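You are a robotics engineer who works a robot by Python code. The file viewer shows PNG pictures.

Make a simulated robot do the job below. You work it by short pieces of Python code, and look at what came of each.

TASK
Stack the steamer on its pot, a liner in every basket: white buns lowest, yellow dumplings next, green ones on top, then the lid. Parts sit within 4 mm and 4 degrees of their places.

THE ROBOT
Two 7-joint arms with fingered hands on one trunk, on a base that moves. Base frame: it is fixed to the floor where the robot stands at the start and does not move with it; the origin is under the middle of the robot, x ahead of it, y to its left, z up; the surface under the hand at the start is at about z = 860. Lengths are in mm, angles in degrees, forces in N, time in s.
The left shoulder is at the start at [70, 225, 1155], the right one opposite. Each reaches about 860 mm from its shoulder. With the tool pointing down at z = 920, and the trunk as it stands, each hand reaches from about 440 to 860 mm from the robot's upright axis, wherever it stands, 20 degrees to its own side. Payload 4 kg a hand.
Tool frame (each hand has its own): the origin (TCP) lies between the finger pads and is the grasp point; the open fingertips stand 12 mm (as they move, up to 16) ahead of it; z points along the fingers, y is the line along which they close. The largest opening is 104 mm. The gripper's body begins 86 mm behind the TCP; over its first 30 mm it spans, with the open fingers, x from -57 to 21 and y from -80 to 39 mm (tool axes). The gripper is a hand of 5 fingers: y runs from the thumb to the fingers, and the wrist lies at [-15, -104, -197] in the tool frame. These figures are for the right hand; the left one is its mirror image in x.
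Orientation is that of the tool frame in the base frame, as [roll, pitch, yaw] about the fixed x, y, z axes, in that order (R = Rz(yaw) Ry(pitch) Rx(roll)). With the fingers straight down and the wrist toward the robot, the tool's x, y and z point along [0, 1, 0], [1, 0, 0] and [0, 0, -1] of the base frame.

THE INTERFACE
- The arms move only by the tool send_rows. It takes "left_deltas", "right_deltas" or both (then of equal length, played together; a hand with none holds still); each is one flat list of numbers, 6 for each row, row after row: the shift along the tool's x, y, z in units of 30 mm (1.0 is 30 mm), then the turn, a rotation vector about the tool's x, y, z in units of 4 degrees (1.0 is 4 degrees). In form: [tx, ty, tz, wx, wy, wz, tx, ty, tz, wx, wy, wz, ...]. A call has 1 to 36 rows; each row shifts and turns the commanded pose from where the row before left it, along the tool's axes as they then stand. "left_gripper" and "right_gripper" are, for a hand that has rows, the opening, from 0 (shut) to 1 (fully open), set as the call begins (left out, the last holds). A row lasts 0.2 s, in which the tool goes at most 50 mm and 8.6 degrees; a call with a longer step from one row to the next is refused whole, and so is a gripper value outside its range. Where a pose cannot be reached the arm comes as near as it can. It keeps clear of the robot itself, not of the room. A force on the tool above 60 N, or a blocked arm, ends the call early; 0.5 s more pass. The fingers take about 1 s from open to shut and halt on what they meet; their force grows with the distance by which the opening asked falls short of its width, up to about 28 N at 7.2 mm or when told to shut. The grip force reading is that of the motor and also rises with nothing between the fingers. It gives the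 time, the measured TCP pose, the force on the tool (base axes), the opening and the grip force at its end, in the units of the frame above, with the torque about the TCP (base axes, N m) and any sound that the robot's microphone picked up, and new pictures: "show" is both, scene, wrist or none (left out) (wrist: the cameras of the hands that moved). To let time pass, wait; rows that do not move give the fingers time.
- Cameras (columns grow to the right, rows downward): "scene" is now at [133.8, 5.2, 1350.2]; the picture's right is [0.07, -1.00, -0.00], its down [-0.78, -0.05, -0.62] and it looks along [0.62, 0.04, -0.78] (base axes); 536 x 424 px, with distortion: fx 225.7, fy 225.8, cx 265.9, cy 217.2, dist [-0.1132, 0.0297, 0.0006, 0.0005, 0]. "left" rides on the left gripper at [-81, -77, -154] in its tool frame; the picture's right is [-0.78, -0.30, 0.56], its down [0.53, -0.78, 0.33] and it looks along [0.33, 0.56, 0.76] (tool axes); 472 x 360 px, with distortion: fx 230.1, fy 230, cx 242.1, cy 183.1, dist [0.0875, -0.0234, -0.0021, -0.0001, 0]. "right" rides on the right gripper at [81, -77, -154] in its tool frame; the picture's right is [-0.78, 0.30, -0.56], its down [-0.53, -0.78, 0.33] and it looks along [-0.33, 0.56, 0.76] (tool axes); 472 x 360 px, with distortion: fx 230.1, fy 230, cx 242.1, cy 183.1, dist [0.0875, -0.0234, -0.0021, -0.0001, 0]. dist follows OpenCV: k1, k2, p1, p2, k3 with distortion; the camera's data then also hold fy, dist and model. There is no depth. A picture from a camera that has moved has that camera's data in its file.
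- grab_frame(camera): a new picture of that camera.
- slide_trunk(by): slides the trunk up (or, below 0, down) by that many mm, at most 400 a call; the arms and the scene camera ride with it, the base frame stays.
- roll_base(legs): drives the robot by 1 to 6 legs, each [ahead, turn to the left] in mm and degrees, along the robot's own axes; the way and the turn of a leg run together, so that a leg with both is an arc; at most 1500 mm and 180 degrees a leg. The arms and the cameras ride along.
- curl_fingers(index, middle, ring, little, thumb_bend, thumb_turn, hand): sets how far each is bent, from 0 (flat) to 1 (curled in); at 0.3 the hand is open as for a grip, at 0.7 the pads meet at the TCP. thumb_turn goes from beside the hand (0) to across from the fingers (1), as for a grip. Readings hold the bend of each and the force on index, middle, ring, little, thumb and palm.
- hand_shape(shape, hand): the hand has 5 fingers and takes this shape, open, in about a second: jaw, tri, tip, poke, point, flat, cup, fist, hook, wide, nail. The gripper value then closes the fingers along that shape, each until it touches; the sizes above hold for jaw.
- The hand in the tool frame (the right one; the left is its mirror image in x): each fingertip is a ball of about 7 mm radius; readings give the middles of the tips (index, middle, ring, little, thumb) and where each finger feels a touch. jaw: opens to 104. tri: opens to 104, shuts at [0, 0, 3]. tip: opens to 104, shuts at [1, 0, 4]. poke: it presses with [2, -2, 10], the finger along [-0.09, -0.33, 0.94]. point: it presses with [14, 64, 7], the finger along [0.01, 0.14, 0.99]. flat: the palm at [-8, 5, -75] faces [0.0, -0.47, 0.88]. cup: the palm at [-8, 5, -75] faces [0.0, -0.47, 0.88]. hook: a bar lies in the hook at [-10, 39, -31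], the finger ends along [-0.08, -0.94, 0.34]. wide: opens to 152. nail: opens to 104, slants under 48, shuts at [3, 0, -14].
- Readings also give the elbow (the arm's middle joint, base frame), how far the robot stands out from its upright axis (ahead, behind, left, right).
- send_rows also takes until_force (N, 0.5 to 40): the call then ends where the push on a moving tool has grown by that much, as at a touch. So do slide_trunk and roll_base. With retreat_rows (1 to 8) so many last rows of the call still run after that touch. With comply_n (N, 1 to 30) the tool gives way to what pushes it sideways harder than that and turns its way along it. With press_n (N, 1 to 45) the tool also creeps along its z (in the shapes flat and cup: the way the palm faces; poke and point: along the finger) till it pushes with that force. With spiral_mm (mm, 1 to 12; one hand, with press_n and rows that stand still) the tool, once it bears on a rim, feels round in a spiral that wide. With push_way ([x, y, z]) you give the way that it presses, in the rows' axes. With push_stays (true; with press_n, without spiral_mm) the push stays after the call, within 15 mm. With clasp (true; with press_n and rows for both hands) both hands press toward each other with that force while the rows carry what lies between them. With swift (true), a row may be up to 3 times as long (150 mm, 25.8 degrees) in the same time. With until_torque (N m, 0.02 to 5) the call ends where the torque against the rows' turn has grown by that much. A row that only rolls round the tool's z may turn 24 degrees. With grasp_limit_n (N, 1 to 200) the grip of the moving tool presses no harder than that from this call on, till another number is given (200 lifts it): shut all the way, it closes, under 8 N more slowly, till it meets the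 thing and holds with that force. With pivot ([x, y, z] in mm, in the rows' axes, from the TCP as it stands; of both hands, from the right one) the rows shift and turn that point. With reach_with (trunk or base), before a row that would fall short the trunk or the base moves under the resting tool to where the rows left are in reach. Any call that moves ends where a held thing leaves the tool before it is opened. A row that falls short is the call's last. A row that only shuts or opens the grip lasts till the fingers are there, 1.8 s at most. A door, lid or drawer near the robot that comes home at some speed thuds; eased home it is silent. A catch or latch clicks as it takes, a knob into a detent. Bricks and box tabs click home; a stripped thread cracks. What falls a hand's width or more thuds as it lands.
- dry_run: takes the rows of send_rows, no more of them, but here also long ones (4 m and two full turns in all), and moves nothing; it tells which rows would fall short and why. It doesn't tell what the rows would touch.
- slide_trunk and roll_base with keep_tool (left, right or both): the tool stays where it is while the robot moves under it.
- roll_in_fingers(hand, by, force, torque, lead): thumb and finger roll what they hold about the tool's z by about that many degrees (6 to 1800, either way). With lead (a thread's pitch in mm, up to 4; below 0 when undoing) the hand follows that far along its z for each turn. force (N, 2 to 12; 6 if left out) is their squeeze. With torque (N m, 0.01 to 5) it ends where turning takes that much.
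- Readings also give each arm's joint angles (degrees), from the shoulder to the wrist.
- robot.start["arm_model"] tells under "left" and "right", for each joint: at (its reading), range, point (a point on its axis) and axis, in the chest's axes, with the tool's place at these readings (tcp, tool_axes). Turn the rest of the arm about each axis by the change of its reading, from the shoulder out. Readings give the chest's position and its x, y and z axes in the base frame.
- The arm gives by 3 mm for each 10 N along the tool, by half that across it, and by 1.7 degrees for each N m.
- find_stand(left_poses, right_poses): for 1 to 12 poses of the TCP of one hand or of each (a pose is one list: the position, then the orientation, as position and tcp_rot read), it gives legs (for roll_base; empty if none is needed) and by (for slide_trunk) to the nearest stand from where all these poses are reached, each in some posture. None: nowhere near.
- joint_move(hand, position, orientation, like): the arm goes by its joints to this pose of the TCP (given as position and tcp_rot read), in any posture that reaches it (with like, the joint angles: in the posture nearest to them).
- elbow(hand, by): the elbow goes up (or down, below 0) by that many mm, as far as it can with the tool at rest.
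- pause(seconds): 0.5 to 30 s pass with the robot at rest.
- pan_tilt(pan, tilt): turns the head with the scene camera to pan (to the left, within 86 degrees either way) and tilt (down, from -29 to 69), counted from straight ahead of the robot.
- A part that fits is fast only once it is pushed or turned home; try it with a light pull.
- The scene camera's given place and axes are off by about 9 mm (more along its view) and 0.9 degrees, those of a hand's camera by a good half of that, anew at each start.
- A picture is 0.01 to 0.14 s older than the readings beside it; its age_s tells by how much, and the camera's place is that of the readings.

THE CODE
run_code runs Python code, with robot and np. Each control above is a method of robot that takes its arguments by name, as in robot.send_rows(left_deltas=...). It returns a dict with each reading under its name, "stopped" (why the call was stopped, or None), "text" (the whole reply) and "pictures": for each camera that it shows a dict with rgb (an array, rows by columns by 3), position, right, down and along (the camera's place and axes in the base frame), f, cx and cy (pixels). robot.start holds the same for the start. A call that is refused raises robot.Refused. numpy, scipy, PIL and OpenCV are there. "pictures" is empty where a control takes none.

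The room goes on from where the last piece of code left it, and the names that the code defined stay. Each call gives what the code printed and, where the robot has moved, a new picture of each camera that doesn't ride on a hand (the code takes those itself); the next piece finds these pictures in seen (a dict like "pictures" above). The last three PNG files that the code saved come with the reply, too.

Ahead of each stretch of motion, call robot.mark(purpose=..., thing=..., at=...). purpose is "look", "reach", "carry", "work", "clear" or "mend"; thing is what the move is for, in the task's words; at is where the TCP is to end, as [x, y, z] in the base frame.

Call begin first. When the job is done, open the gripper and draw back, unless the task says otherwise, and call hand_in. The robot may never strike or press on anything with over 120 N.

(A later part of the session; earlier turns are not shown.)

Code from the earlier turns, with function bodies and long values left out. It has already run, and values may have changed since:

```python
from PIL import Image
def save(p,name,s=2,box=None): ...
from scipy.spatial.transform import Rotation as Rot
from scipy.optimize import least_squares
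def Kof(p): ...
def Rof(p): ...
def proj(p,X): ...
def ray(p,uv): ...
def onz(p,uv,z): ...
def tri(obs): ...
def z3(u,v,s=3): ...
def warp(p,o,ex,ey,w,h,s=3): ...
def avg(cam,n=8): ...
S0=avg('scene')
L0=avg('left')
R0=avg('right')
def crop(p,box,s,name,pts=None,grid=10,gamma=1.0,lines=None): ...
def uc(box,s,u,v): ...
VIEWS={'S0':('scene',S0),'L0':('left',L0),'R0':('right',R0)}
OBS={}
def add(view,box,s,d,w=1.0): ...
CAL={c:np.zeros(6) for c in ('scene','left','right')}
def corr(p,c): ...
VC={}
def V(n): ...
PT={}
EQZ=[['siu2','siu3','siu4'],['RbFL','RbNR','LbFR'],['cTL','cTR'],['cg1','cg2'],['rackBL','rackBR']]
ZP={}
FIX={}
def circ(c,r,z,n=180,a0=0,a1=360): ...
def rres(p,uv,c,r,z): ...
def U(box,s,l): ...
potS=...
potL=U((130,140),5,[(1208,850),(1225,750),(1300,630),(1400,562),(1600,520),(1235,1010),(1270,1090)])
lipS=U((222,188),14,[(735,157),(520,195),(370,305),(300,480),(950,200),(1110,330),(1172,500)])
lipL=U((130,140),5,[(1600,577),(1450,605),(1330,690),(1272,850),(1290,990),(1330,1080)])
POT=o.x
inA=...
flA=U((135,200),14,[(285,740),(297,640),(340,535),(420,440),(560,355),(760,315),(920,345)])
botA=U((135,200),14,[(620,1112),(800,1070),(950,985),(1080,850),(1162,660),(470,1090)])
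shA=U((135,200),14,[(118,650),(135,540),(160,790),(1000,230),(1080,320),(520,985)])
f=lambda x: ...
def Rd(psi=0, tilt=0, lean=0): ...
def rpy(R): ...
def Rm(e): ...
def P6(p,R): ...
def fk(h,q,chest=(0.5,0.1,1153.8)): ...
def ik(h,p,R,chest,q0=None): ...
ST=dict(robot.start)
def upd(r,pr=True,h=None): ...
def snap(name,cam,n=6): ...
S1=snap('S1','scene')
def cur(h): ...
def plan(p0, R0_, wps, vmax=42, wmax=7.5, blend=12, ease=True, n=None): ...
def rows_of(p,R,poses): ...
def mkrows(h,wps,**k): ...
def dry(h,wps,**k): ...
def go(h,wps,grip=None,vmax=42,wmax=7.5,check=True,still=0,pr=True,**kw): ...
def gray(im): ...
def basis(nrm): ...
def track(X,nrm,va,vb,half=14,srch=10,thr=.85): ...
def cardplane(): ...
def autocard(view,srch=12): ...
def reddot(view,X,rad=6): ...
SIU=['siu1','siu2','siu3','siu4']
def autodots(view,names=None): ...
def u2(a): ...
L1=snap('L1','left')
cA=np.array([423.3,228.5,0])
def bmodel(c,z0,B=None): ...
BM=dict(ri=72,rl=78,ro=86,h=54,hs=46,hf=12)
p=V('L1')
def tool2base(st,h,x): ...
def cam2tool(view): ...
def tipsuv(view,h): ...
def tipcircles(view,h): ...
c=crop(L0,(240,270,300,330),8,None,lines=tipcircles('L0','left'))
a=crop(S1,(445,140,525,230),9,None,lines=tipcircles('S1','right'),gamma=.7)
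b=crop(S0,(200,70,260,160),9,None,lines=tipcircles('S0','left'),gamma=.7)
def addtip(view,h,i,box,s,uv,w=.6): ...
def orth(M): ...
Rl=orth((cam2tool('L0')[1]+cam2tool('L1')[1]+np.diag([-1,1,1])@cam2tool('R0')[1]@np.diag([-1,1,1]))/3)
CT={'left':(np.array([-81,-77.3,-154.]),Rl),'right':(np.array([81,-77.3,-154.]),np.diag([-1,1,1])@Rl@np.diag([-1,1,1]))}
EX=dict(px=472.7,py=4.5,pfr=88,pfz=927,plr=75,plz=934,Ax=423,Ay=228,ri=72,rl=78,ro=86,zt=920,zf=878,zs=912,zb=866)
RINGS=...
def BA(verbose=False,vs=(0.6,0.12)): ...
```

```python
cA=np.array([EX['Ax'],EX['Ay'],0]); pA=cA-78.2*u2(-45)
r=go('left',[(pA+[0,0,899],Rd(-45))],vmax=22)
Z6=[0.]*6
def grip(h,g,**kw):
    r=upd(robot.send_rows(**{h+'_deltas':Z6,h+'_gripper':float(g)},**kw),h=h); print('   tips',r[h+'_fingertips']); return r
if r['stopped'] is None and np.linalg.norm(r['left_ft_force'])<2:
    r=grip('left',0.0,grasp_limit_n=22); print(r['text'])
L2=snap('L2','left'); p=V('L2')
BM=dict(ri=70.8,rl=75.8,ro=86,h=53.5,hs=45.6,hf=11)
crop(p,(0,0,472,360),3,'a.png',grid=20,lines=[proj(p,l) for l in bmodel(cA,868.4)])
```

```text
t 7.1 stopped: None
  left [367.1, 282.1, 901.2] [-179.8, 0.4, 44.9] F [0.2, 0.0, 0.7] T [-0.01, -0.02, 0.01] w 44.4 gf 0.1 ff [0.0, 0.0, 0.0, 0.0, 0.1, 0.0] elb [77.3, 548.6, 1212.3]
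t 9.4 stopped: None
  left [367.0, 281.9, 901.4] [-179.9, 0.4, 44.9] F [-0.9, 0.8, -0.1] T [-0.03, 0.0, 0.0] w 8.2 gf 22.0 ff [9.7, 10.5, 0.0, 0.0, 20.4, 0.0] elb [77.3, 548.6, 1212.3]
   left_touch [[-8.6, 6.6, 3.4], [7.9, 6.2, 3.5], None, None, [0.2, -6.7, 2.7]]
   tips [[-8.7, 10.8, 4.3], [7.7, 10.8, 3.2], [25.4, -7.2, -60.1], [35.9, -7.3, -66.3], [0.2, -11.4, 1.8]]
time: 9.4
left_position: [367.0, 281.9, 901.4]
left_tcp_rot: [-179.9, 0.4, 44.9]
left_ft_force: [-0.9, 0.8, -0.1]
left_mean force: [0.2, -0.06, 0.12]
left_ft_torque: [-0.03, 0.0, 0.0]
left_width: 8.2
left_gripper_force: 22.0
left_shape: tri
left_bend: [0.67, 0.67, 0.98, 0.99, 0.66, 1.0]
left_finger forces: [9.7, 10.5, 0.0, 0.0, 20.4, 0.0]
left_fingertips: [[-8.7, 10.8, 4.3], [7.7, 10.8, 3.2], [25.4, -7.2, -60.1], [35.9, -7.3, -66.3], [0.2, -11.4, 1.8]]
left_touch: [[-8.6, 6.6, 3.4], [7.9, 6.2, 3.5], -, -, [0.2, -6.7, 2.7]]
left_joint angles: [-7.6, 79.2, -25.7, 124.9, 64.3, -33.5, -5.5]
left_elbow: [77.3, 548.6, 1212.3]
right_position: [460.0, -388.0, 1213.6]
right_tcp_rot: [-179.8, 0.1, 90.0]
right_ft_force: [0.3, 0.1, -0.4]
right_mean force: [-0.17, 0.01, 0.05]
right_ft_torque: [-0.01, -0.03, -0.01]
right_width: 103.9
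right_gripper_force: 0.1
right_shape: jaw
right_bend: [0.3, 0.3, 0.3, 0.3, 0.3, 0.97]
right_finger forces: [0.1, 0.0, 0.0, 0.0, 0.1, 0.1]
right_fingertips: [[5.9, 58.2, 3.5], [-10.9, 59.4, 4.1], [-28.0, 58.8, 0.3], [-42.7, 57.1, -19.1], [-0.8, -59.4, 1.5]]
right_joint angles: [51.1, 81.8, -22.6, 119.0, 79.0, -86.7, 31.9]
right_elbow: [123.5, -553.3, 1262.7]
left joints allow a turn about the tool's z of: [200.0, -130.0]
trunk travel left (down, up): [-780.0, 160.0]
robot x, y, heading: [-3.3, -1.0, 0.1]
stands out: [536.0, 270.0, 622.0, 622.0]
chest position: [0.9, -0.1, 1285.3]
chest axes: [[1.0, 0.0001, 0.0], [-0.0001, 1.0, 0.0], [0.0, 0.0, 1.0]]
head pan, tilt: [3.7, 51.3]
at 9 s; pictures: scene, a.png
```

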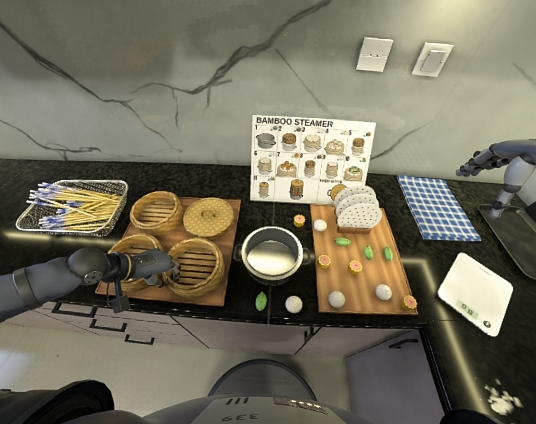

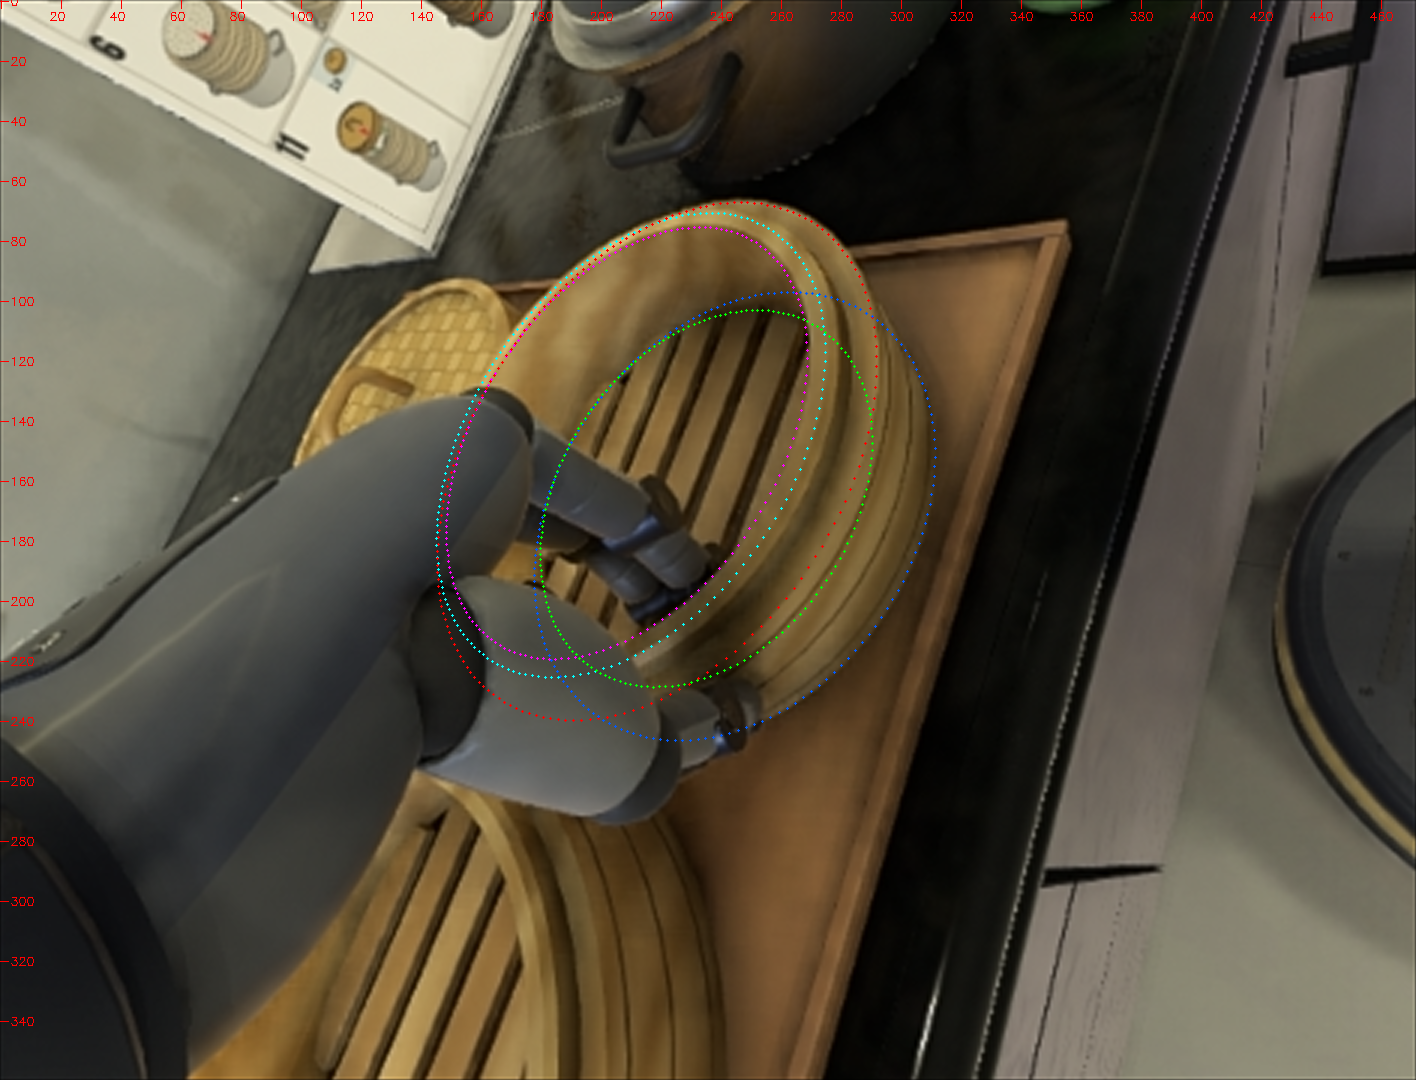

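```python
EST={}
def cur(h):
    return EST[h] if h in EST else (np.array(ST[h+'_position'],float),Rm(ST[h+'_tcp_rot']))
def meas(h): return np.array(ST[h+'_position'],float),Rm(ST[h+'_tcp_rot'])
def blendp(a,b,k): return a[0]+(b[0]-a[0])*k, a[1]@Rot.from_rotvec(Rot.from_matrix(a[1].T@b[1]).as_rotvec()*k).as_matrix()
def after(h,tgt,r):
    m=meas(h)
    if r['stopped'] is None and np.linalg.norm(m[0]-tgt[0])<4: EST[h]=blendp(tgt,m,.35)
    else: EST[h]=m
def go(h,wps,grip=None,vmax=42,wmax=7.5,still=0,pr=True,**kw):
    p,R=cur(h); ps=plan(p,R,wps,vmax=vmax,wmax=wmax); rows=rows_of(p,R,ps)+[0.]*6*still
    a={h+'_deltas':rows}
    if grip is not None: a[h+'_gripper']=float(grip)
    r=upd(robot.send_rows(**a,**kw),pr,h); after(h,ps[-1],r); return r
def go2(wl,wr,gl=None,gr=None,vmax=42,wmax=7.5,dl=0,dr=0,**kw):
    a={}; T={}; Rw={}
    for h,w,d in (('left',wl,dl),('right',wr,dr)):
        p,R=cur(h); ps=plan(p,R,w,vmax=vmax,wmax=wmax); Rw[h]=[0.]*6*d+rows_of(p,R,ps); T[h]=ps[-1]
    n=max(len(v) for v in Rw.values())
    for h in Rw: a[h+'_deltas']=Rw[h]+[0.]*(n-len(Rw[h]))
    if kw.pop('dry',False): print(robot.dry_run(**a)['text']); return
    if gl is not None: a['left_gripper']=float(gl)
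    if gr is not None: a['right_gripper']=float(gr)
    r=upd(robot.send_rows(**a,**kw))
    for h in T: after(h,T[h],r)
    return r
EST['left']=blendp((pA+[0,0,900.3],Rd(-45)),meas('left'),.5)
robot.mark(purpose='carry',thing='first basket',at=[415,58,961])
r=go('left',[(pA+[0,0,945],Rd(-45),22),(pA+[8,-25,1000],Rd(-45))],still=2); print(r['left_mean force'],r['left_fingertips'])
L3=snap('L3','left'); p=V('L3')
def inhand(view_from,view_to,pts):
    A,B=V(view_from),V(view_to); return (pts-A['position'])@Rof(A)@Rof(B).T+B['position']
crop(p,(120,0,400,280),5,'a.png',grid=20,lines=[proj(p,inhand('L2','L3',l)) for l in bmodel(cA,868.4)])
```

```text
t 10.9 stopped: None
  left [376.0, 259.5, 998.6] [-179.7, 0.1, 44.9] F [-0.3, -0.2, -1.2] T [0.07, 0.09, 0.01] w 7.5 gf 22.3 ff [11.7, 10.8, 0.1, 0.0, 21.9, 0.0] elb [90.7, 552.5, 1247.5]
   left_touch [[-8.6, 8.4, 2.8], [9.5, 8.3, 3.7], None, None, [-0.2, -6.0, 3.2]]
[0.23, 0.31, -0.82] [[-7.5, 12.2, 4.2], [9.4, 10.7, 3.8], [25.1, -4.7, -66.5], [36.5, -7.1, -71.6], [0.2, -11.4, 1.8]]
at 11 s; pictures: scene, a.png
```

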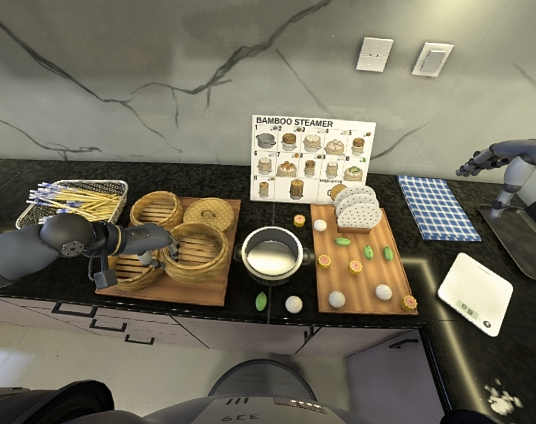

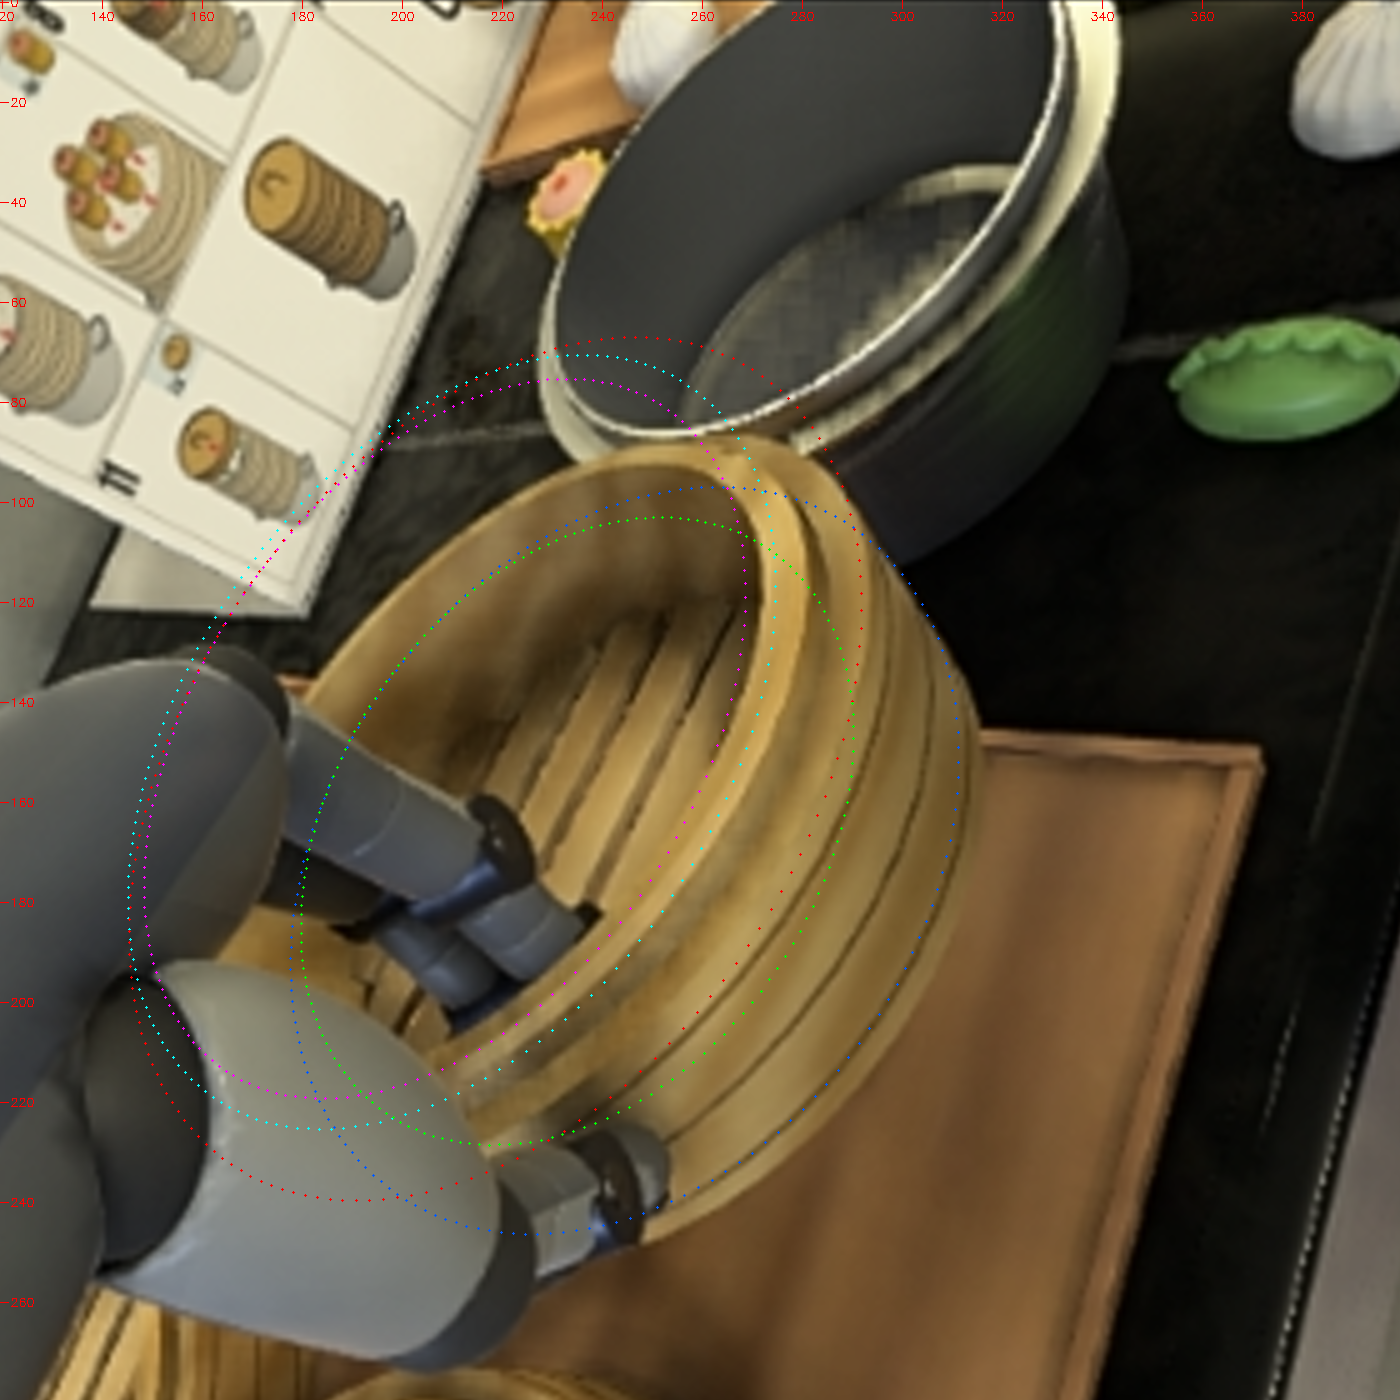

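```python
def ring3(c,Rb,r,z,n=240):
    return c+circ([0,0],r,z,n)@Rb.T
def rdist(p,uv,c,nrm,r,z):
    # pixel distance from the projected ring (signed)
    Rb=Rot.align_vectors([nrm],[[0,0,1.]])[0].as_matrix(); q=proj(p,ring3(c,Rb,r,z,721))
    d=np.linalg.norm(uv[:,None]-q[None,:-1],axis=2); i=d.argmin(1); t=q[i+1]-q[i-1-(i==0)]; t/=np.linalg.norm(t,axis=1)[:,None]
    e=uv-q[i]; return e[:,0]*t[:,1]-e[:,1]*t[:,0]
def nrm_of(a,b): n=np.array([np.tan(np.radians(a)),np.tan(np.radians(b)),1.]); return n/np.linalg.norm(n)
def fitbody(obs,c0,a0=(0,0)):
    f=lambda x:np.concatenate([rdist(V(v),uv,x[:3],nrm_of(*x[3:5]),r,z) for v,uv,r,z in obs])
    o=least_squares(f,np.r_[c0,a0],loss='soft_l1',f_scale=.7,diff_step=None)
    print('centre',o.x[:3],'tilt x,y',o.x[3:],'rms',round(float(np.sqrt(np.mean(o.fun**2))),2),'max',round(float(np.abs(o.fun).max()),2)); return o.x[:3],nrm_of(*o.x[3:5])
b=(120,0)
obs=[('L3',U(b,5,[(660,465),(720,480),(755,540),(763,590),(745,700),(700,800),(620,915),(540,985),(460,1035),(570,482),(450,565),(350,660)]),BM['ri'],BM['h']),
('L3',U(b,5,[(805,600),(790,700),(740,810),(670,900),(660,443),(520,495),(400,585),(320,675)]),BM['rl'],BM['h']),
('L3',U(b,5,[(745,436),(800,452),(845,500)]),BM['ro'],BM['hs']),
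('L3',U(b,5,[(982,760),(975,850),(945,960),(880,1070),(780,1170),(660,1238)]),BM['ro'],0)]
c,n=fitbody(obs,[428,208,950],(8,-8))
def toolpose(view):
    cam,p=VIEWS[view]; Rt=Rof(p)@CT[cam][1].T; return p['position']-Rt@CT[cam][0],Rt
pt,Rt=toolpose('L3'); print(pt,rpy(Rt),'in hand',Rt.T@(c-pt),np.round(Rt.T@n,3).tolist(),np.degrees(np.arccos(n[2])))
def bmodel3(c,n):
    Rb=Rot.align_vectors([n],[[0,0,1.]])[0].as_matrix(); B=BM
    return [ring3(c,Rb,r,z,150) for r,z in ((B['ri'],B['h']),(B['rl'],B['h']),(B['ro'],B['hs']),(B['ro'],0),(B['ri'],B['hf']))]
S3=snap('S3','scene')
crop(V('L3'),(150,70,330,260),6,'a.png',lines=[proj(V('L3'),l) for l in bmodel3(c,n)])
crop(V('S3'),(140,200,320,310),8,'b.png',lines=[proj(V('S3'),l) for l in bmodel3(c,n)])
autocard('L3',10); autocard('L2',10); autodots('L3',['siu1'])
```

```text
centre [425.9 208.5 950.3] tilt x,y [ 8.3 -8.4] rms 1.15 max 2.97
[374.6 257.5 999.6] [-179.5    0.2   45. ] in hand [ 1.8 71.3 48.8] [-0.005, 0.196, -0.981] 11.755340266992542
L3 card matches 25
L2 card matches 6
L3 siu1 [-0.5 -1. ]
at 11 s; pictures: a.png, b.png
```

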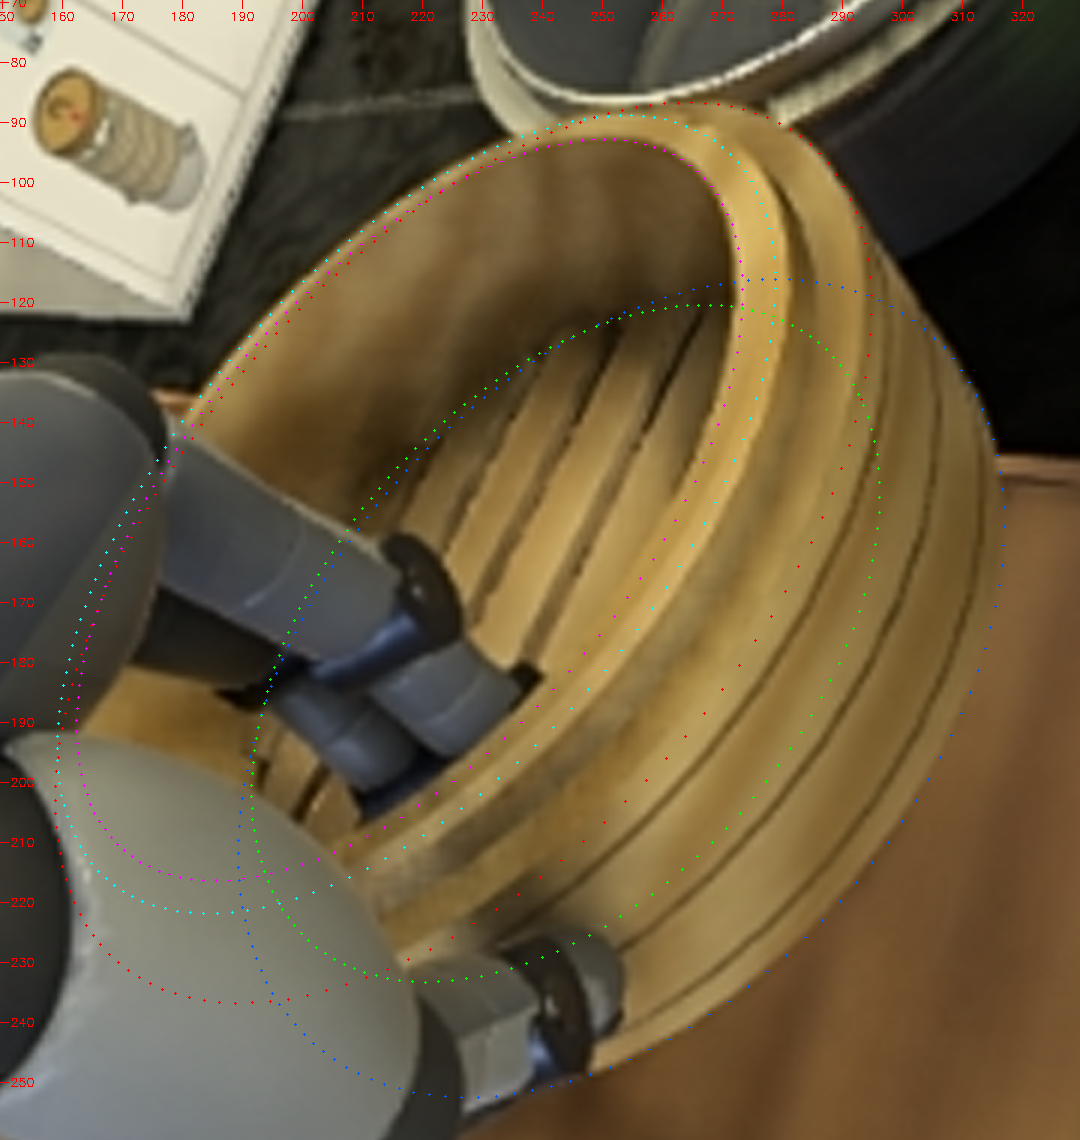

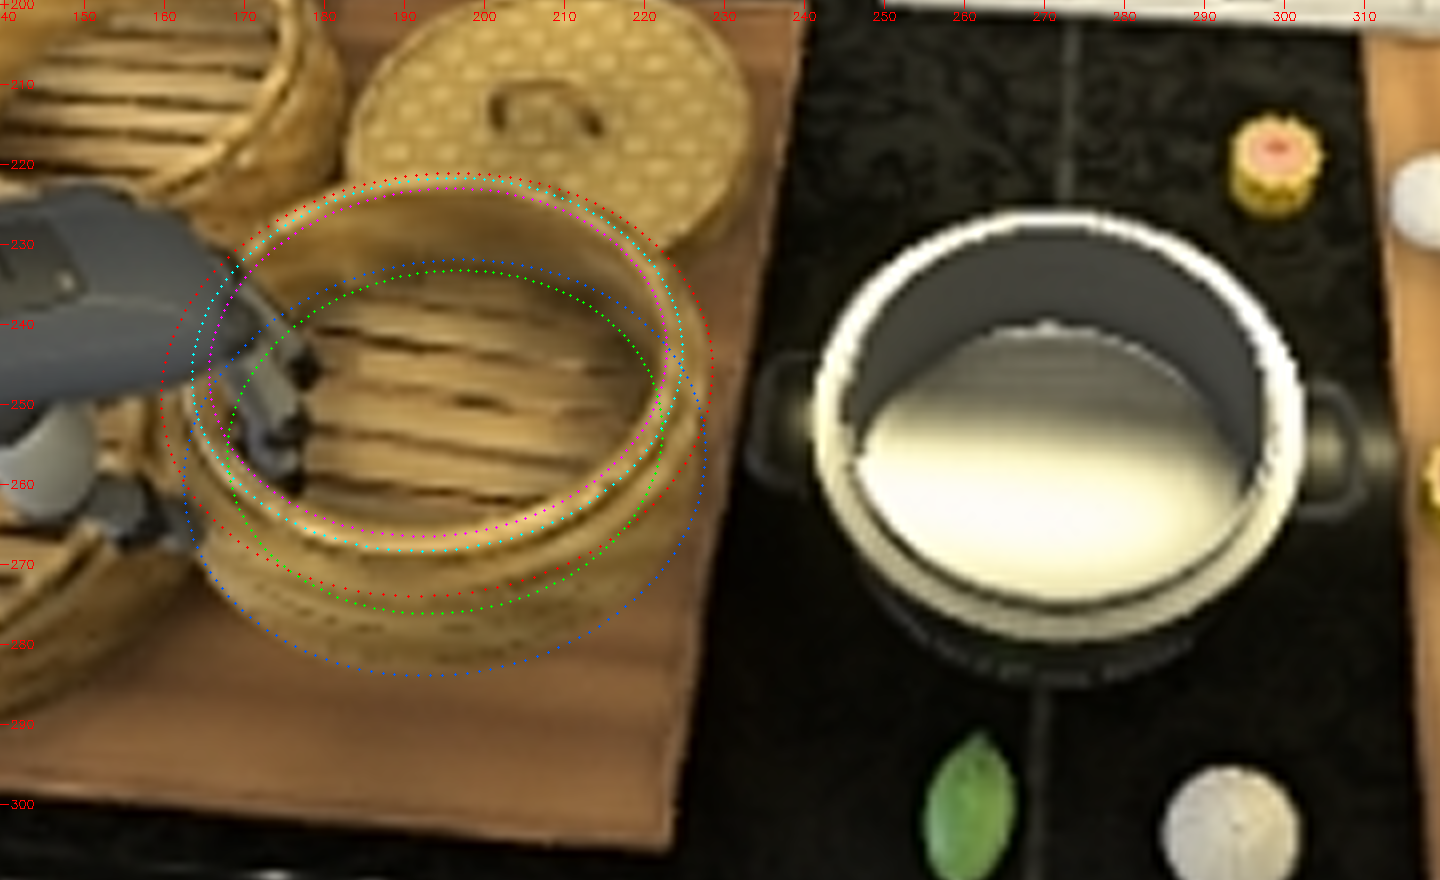

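```python
RINGS+=[('L3',U((120,0),5,[(538,350),(545,410),(570,452),(1120,50),(1105,130),(1050,235),(960,335),(860,420)]),('px','py','pfr','pfz')),
 ('L3',U((120,0),5,[(557,300),(575,390),(660,431),(760,410),(860,350),(960,255),(1030,140),(1057,40),(590,205),(680,80)]),('px','py','plr','plz'))]
BA()
c,n=fitbody(obs,c,(8,-8)); pt,Rt=toolpose('L3'); ch,nh=Rt.T@(c-pt),Rt.T@n
def level(ch,nh,Rnow,target,dyaw=0):
    R=Rot.from_euler('z',dyaw,degrees=True).as_matrix()@Rot.align_vectors([[0,0,1.]],[Rnow@nh])[0].as_matrix()@Rnow
    return np.array(target,float)-R@ch,R
PC=np.array([EX['px'],EX['py'],0])
tp,tR=level(ch,nh,Rd(-45),PC+[0,0,EX['plz']+16]); print(tp,rpy(tR))
EST['left']=blendp(EST['left'],(pt,Rt),.3)
w=[(tp+[-10,60,22],tR),(tp,tR,25)]
dry('left',w)
```

```text
scene [-2.76, -11.45, -2.08, 0.17, 0.78, -0.53] sd [1.91, 1.33, 1.06, 0.15, 0.18, 0.12]
left [2.42, 2.7, 0.81, -0.35, 0.38, -0.31] sd [0.6, 0.68, 1.15, 0.14, 0.13, 0.12]
right [1.08, 4.04, -1.14, -0.79, -0.25, 0.71] sd [0.99, 0.91, 1.48, 0.2, 0.19, 0.15]
cost 89.98698680224004
{'px': (469.6, 1.0), 'py': (2.7, 0.6), 'pfr': (87.3, 0.3), 'pfz': (929.2, 1.1), 'plr': (74.4, 0.3), 'plz': (937.4, 1.0), 'Ax': (422.4, 1.1), 'Ay': (226.6, 0.6), 'ri': (70.8, 0.3), 'rl': (75.7, 0.4), 'ro': (85.8, 0.5), 'zt': (922.6, 1.2), 'zf': (880.1, 1.5), 'zs': (914.8, 1.5), 'zb': (869.2, 1.8)}
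{'S0': [-0.07, 0.05, -0.17, 0.02, 0.0, -0.01], 'L0': [0.27, -0.09, 0.29, 0.05, -0.02, 0.07], 'R0': [0.16, -0.37, -0.07, 0.0, -0.01, 0.06], 'S1': [0.03, -0.18, 0.16, -0.01, 0.03, -0.01], 'L1': [-0.15, -0.63, -0.5, -0.01, 0.03, -0.24], 'L2': [0.18, 0.02, 0.05, -0.02, 0.07, 0.04], 'L3': [0.09, 0.61, 0.15, -0.04, -0.01, 0.04]}
centre [425.5 209.3 950. ] tilt x,y [ 8.4 -8.5] rms 1.15 max 2.97
[412.5  57.2 987.7] [168.6   0.3  45. ]
every row is in reach
left fingertips at the last pose, as now bent (base frame): [[416.0, 43.0, 986.0], [428.0, 55.0, 985.0], [418.0, 88.0, 1051.0], [425.0, 98.0, 1056.0], [406.0, 65.0, 983.0]]
at 11 s; pictures: scene
```

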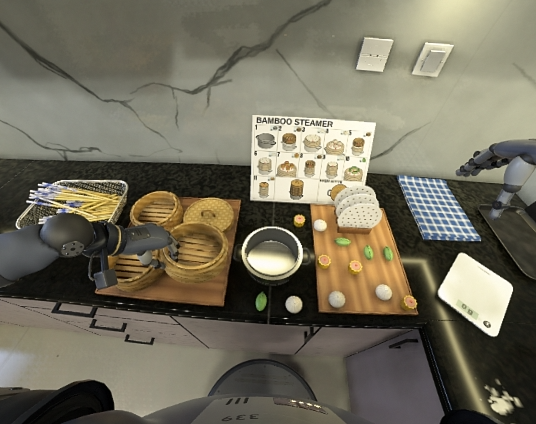

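```python
p0,R0_=cur('left')
w=[(p0+[10,-45,14],blendp((p0,R0_),(tp,tR),.7)[1]),(tp+[-8,45,20],tR),(tp,tR,25)]
r=go('left',w,vmax=35)
L4=snap('L4','left'); S4=snap('S4','scene')
pt,Rt=toolpose('L4'); c4,n4=pt+Rt@ch,Rt@nh; print(c4,n4*100)
potl=lambda:[circ(PC,EX['pfr'],EX['pfz']),circ(PC,EX['plr'],EX['plz'])]
crop(V('L4'),(150,60,350,300),6,'a.png',lines=[proj(V('L4'),l) for l in bmodel3(c4,n4)[:4]+potl()])
crop(V('S4'),(215,195,325,295),10,'b.png',lines=[proj(V('S4'),l) for l in bmodel3(c4,n4)[:4]+potl()])
```

```text
t 13.0 stopped: None
  left [412.7, 57.2, 986.6] [169.0, 0.1, 45.0] F [-0.5, 0.0, -1.1] T [0.07, 0.06, 0.01] w 7.8 gf 22.1 ff [11.0, 11.2, 0.1, 0.0, 22.1, 0.0] elb [179.9, 412.4, 1037.0]
   left_touch [[-8.0, 7.7, 3.0], [9.7, 6.8, 2.6], None, None, [-0.4, -5.9, 2.3]]
[470.1   2.8 952.7] [  0.2  -0.7 100. ]
at 13 s; pictures: scene, a.png, b.png
```

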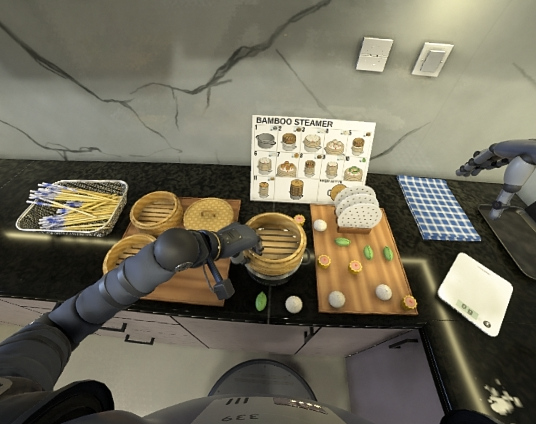

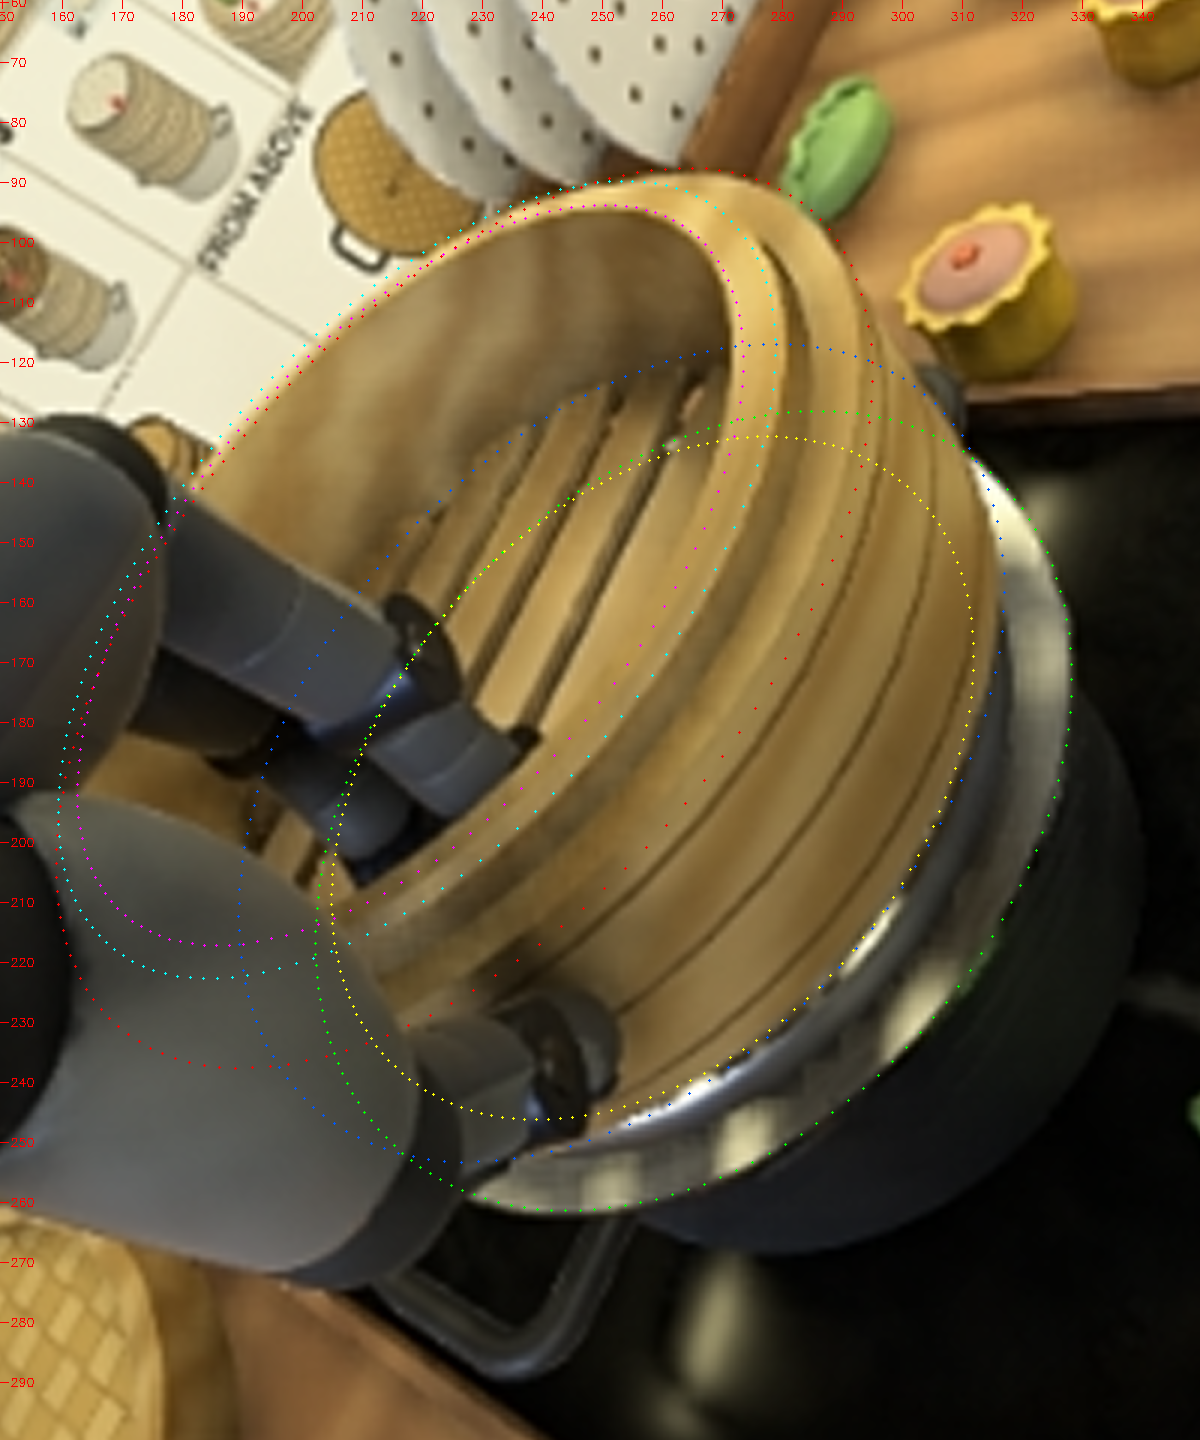

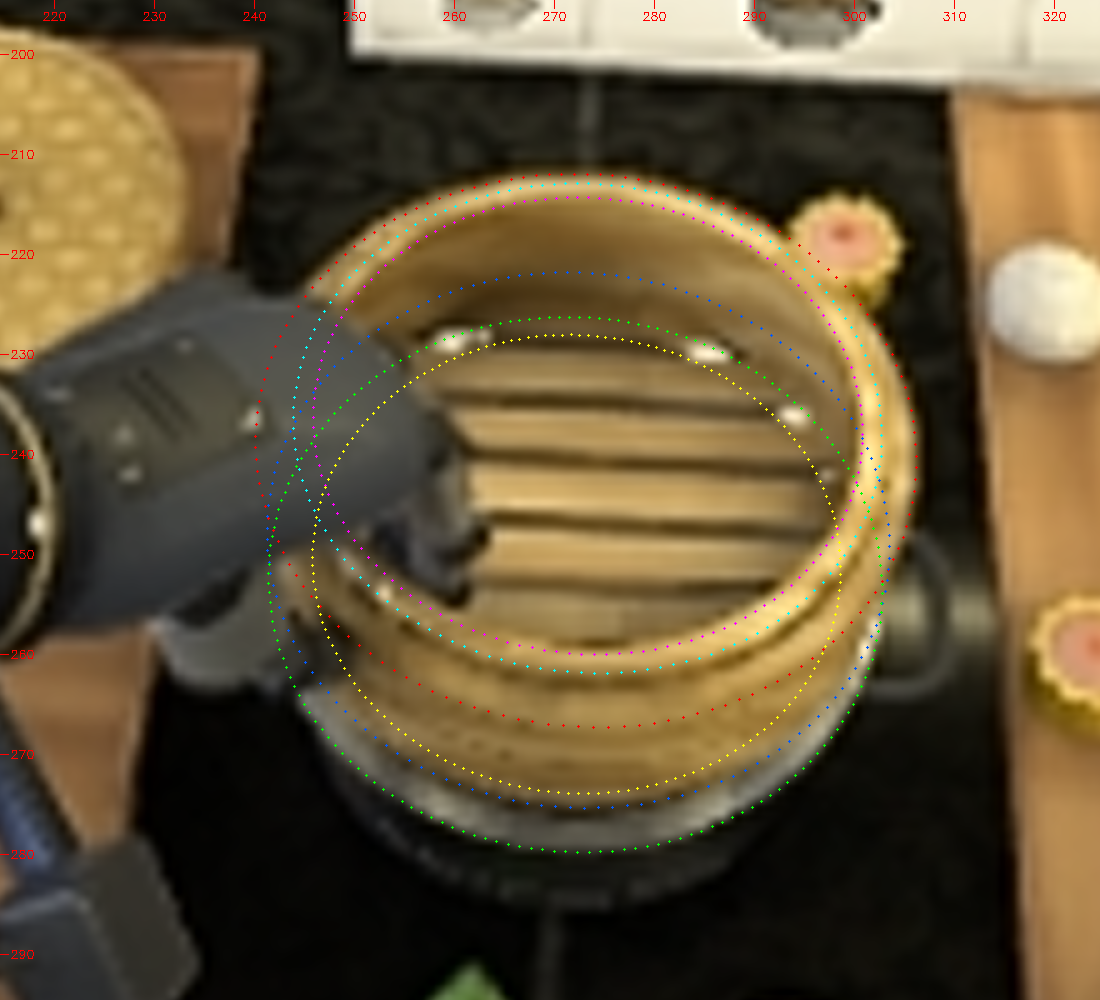

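```python
p0,R0_=cur('left')
r=go('left',[(p0+[-0.4,0,-25],None)],vmax=5,until_force=3.0); print(r['text'][:400])
L5=snap('L5','left'); S5=snap('S5','scene')
c5=PC+[0,0,EX['pfz']]
crop(V('L5'),(150,60,350,300),6,'a.png',lines=[proj(V('L5'),l) for l in bmodel3(c5,[0,0,1.])[:4]+potl()[:1]])
crop(V('S5'),(215,195,325,295),10,'b.png',lines=[proj(V('S5'),l) for l in bmodel3(c5,[0,0,1.])[:4]+potl()[:1]])
```

```text
t 14.8 stopped: stopped in row 7 (left hand): the force on the tool changed by as much as was asked; the commanded pose now lies on the row's line, as far along as the tool got
  left [414.1, 58.5, 969.5] [168.9, 0.1, 44.9] F [-0.3, -0.5, -1.7] T [0.09, 0.06, -0.02] w 7.8 gf 22.3 ff [8.5, 13.2, 0.1, 0.0, 21.9, 0.0] elb [170.1, 414.3, 1035.4]
   left_touch [[-7.9, 6.8, 3.2], [7.7, 6.1, 3.3], None, None, [1.5, -7.3, 3.0]]
time: 14.8
left_position: [414.1, 58.5, 969.5]
left_tcp_rot: [168.9, 0.1, 44.9]
left_ft_force: [-0.3, -0.5, -1.7]
left_ft_torque: [0.09, 0.06, -0.02]
left_width: 7.8
left_gripper_force: 22.3
left_shape: tri
left_bend: [0.67, 0.68, 1.0, 1.0, 0.66, 1.0]
left_finger forces: [8.5, 13.2, 0.1, 0.0, 21.9, 0.0]
left_fingertips: [[-7.8, 11.3, 4.5], [8.0, 11.4, 3.3], [24.3, -4.4, -66.4], [36.5, -7.1, -71.6]
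at 15 s; pictures: scene, a.png, b.png
```

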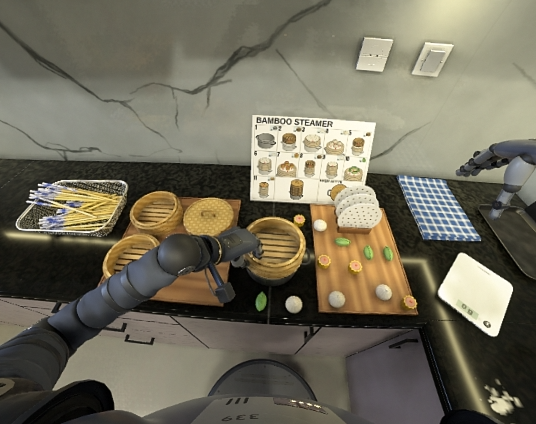

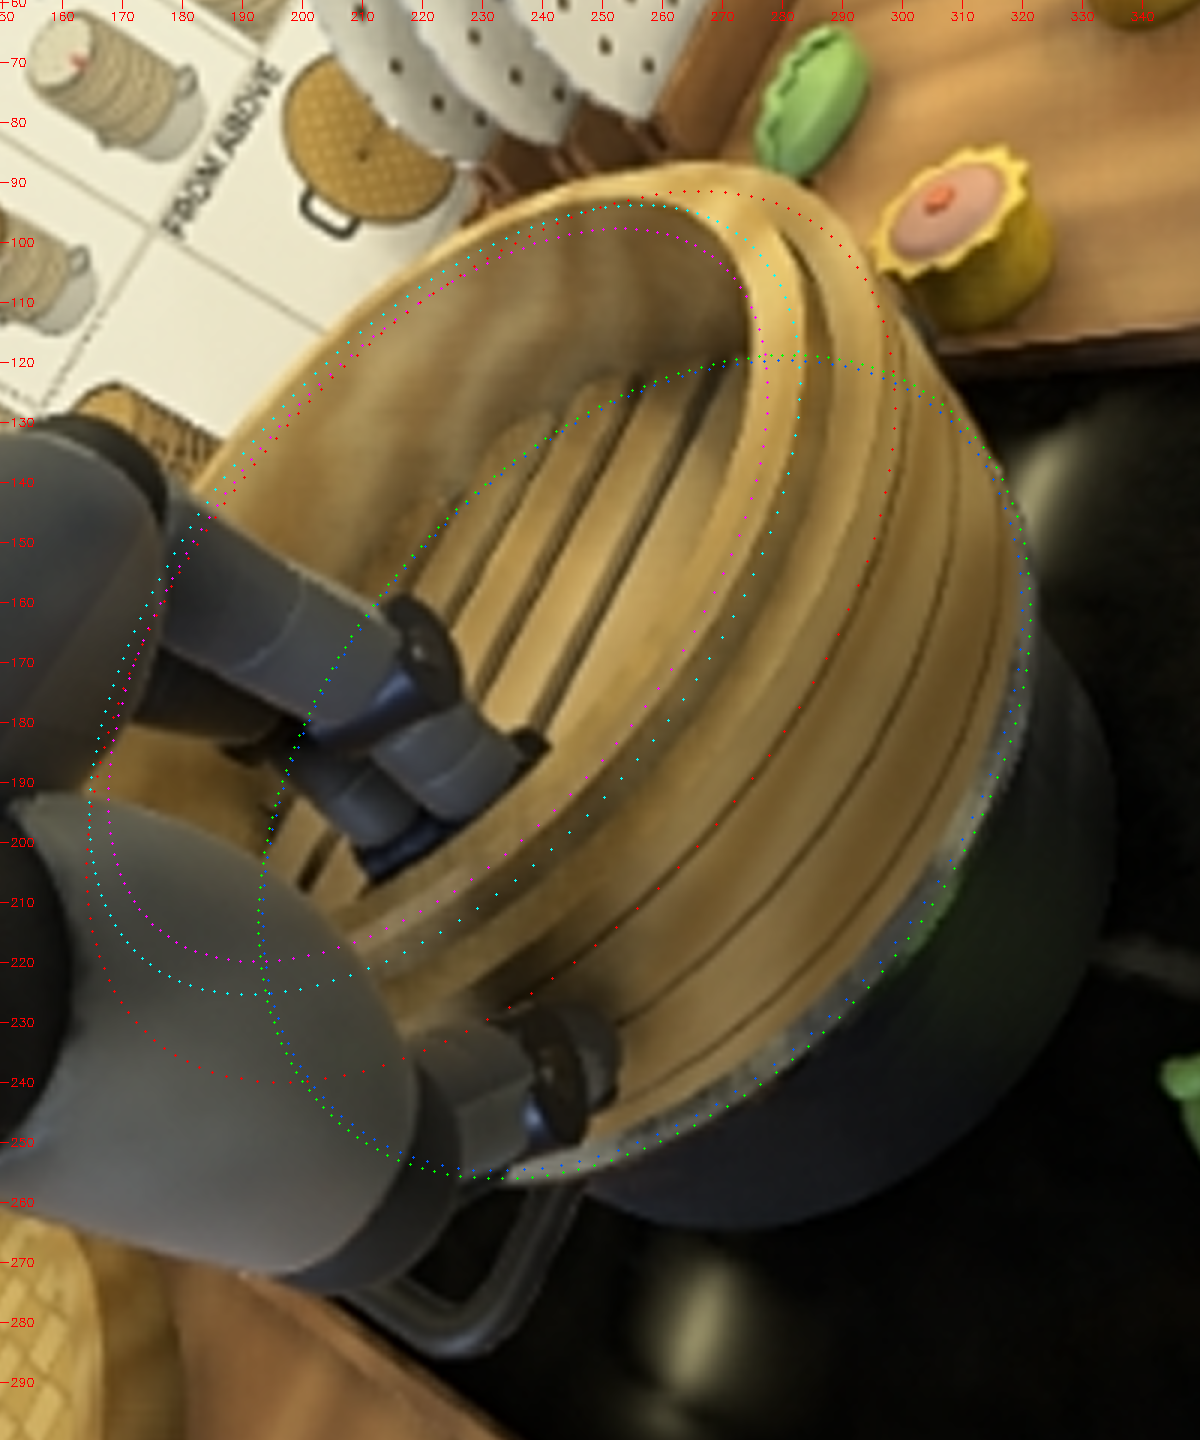

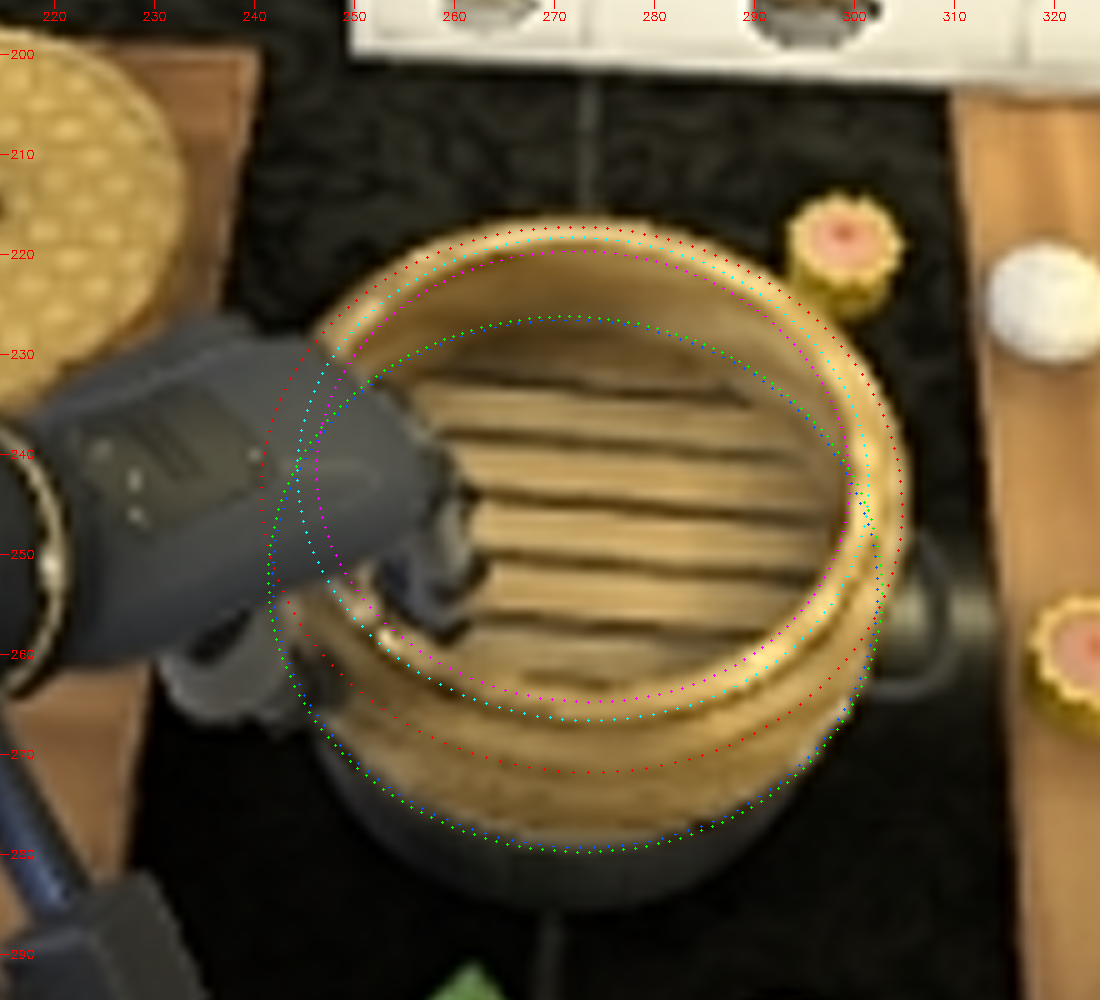

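```python
for v in ('L4','L5'):
    autocard(v,8); autodots(v,['siu2','siu3']); print(v,toolpose(v)[0],rpy(toolpose(v)[1]))
RINGS+=[('L4',U((150,60),6,[(1000,485),(1050,575),(1071,680),(1055,810),(990,945),(880,1075),(740,1172),(580,1214),(490,1200)]),('px','py','pfr','pfz'))]
BA()
crop(V('L5'),(170,75,340,270),8,'a.png',gamma=1.1)
crop(V('L4'),(170,75,340,270),8,'b.png',gamma=1.1)
```

```text
L4 card matches 36
L4 siu2 [-1.1 -0.3]
L4 siu3 [-1.  -0.4]
L4 [413.   57.  987.4] [169.    0.2  45.1]
L5 card matches 40
L5 siu2 [-0.3 -0.8]
L5 siu3 [ 0. -1.]
L5 [412.8  57.5 970. ] [168.9   0.2  45. ]
scene [-3.16, -12.21, -2.09, 0.09, 0.82, -0.5] sd [1.64, 1.25, 1.03, 0.14, 0.16, 0.12]
left [2.12, 2.99, 1.07, -0.29, 0.46, -0.22] sd [0.54, 0.61, 1.02, 0.12, 0.11, 0.09]
right [1.1, 3.55, -1.47, -0.91, -0.27, 0.71] sd [0.97, 0.88, 1.42, 0.19, 0.19, 0.15]
cost 97.91161207749157
{'px': (469.1, 0.9), 'py': (2.9, 0.6), 'pfr': (87.3, 0.3), 'pfz': (929.1, 1.0), 'plr': (74.4, 0.3), 'plz': (937.5, 1.0), 'Ax': (422.5, 1.0), 'Ay': (226.7, 0.6), 'ri': (70.8, 0.3), 'rl': (75.7, 0.4), 'ro': (85.8, 0.5), 'zt': (922.5, 1.2), 'zf': (880.0, 1.5), 'zs': (914.8, 1.5), 'zb': (869.1, 1.8)}
{'S0': [-0.09, 0.1, -0.26, 0.02, 0.01, -0.01], 'L0': [0.34, -0.01, 0.21, 0.03, -0.0, 0.03], 'R0': [0.1, -0.42, -0.07, 0.0, -0.02, 0.06], 'S1': [0.05, -0.23, 0.24, -0.01, 0.03, -0.01], 'L1': [-0.13, -0.53, -0.6, -0.01, -0.01, -0.26], 'L2': [0.09, 0.04, 0.02, -0.01, 0.03, 0.02], 'L3': [0.12, 0.77, 0.02, -0.04, -0.04, 0.01], 'L4': [0.13, -0.19, -0.28, 0.01, 0.08, 0.06], 'L5': [-0.12, -0.02, 0.68, 0.0, 0.03, 0.04]}
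at 15 s; pictures: a.png, b.png
```

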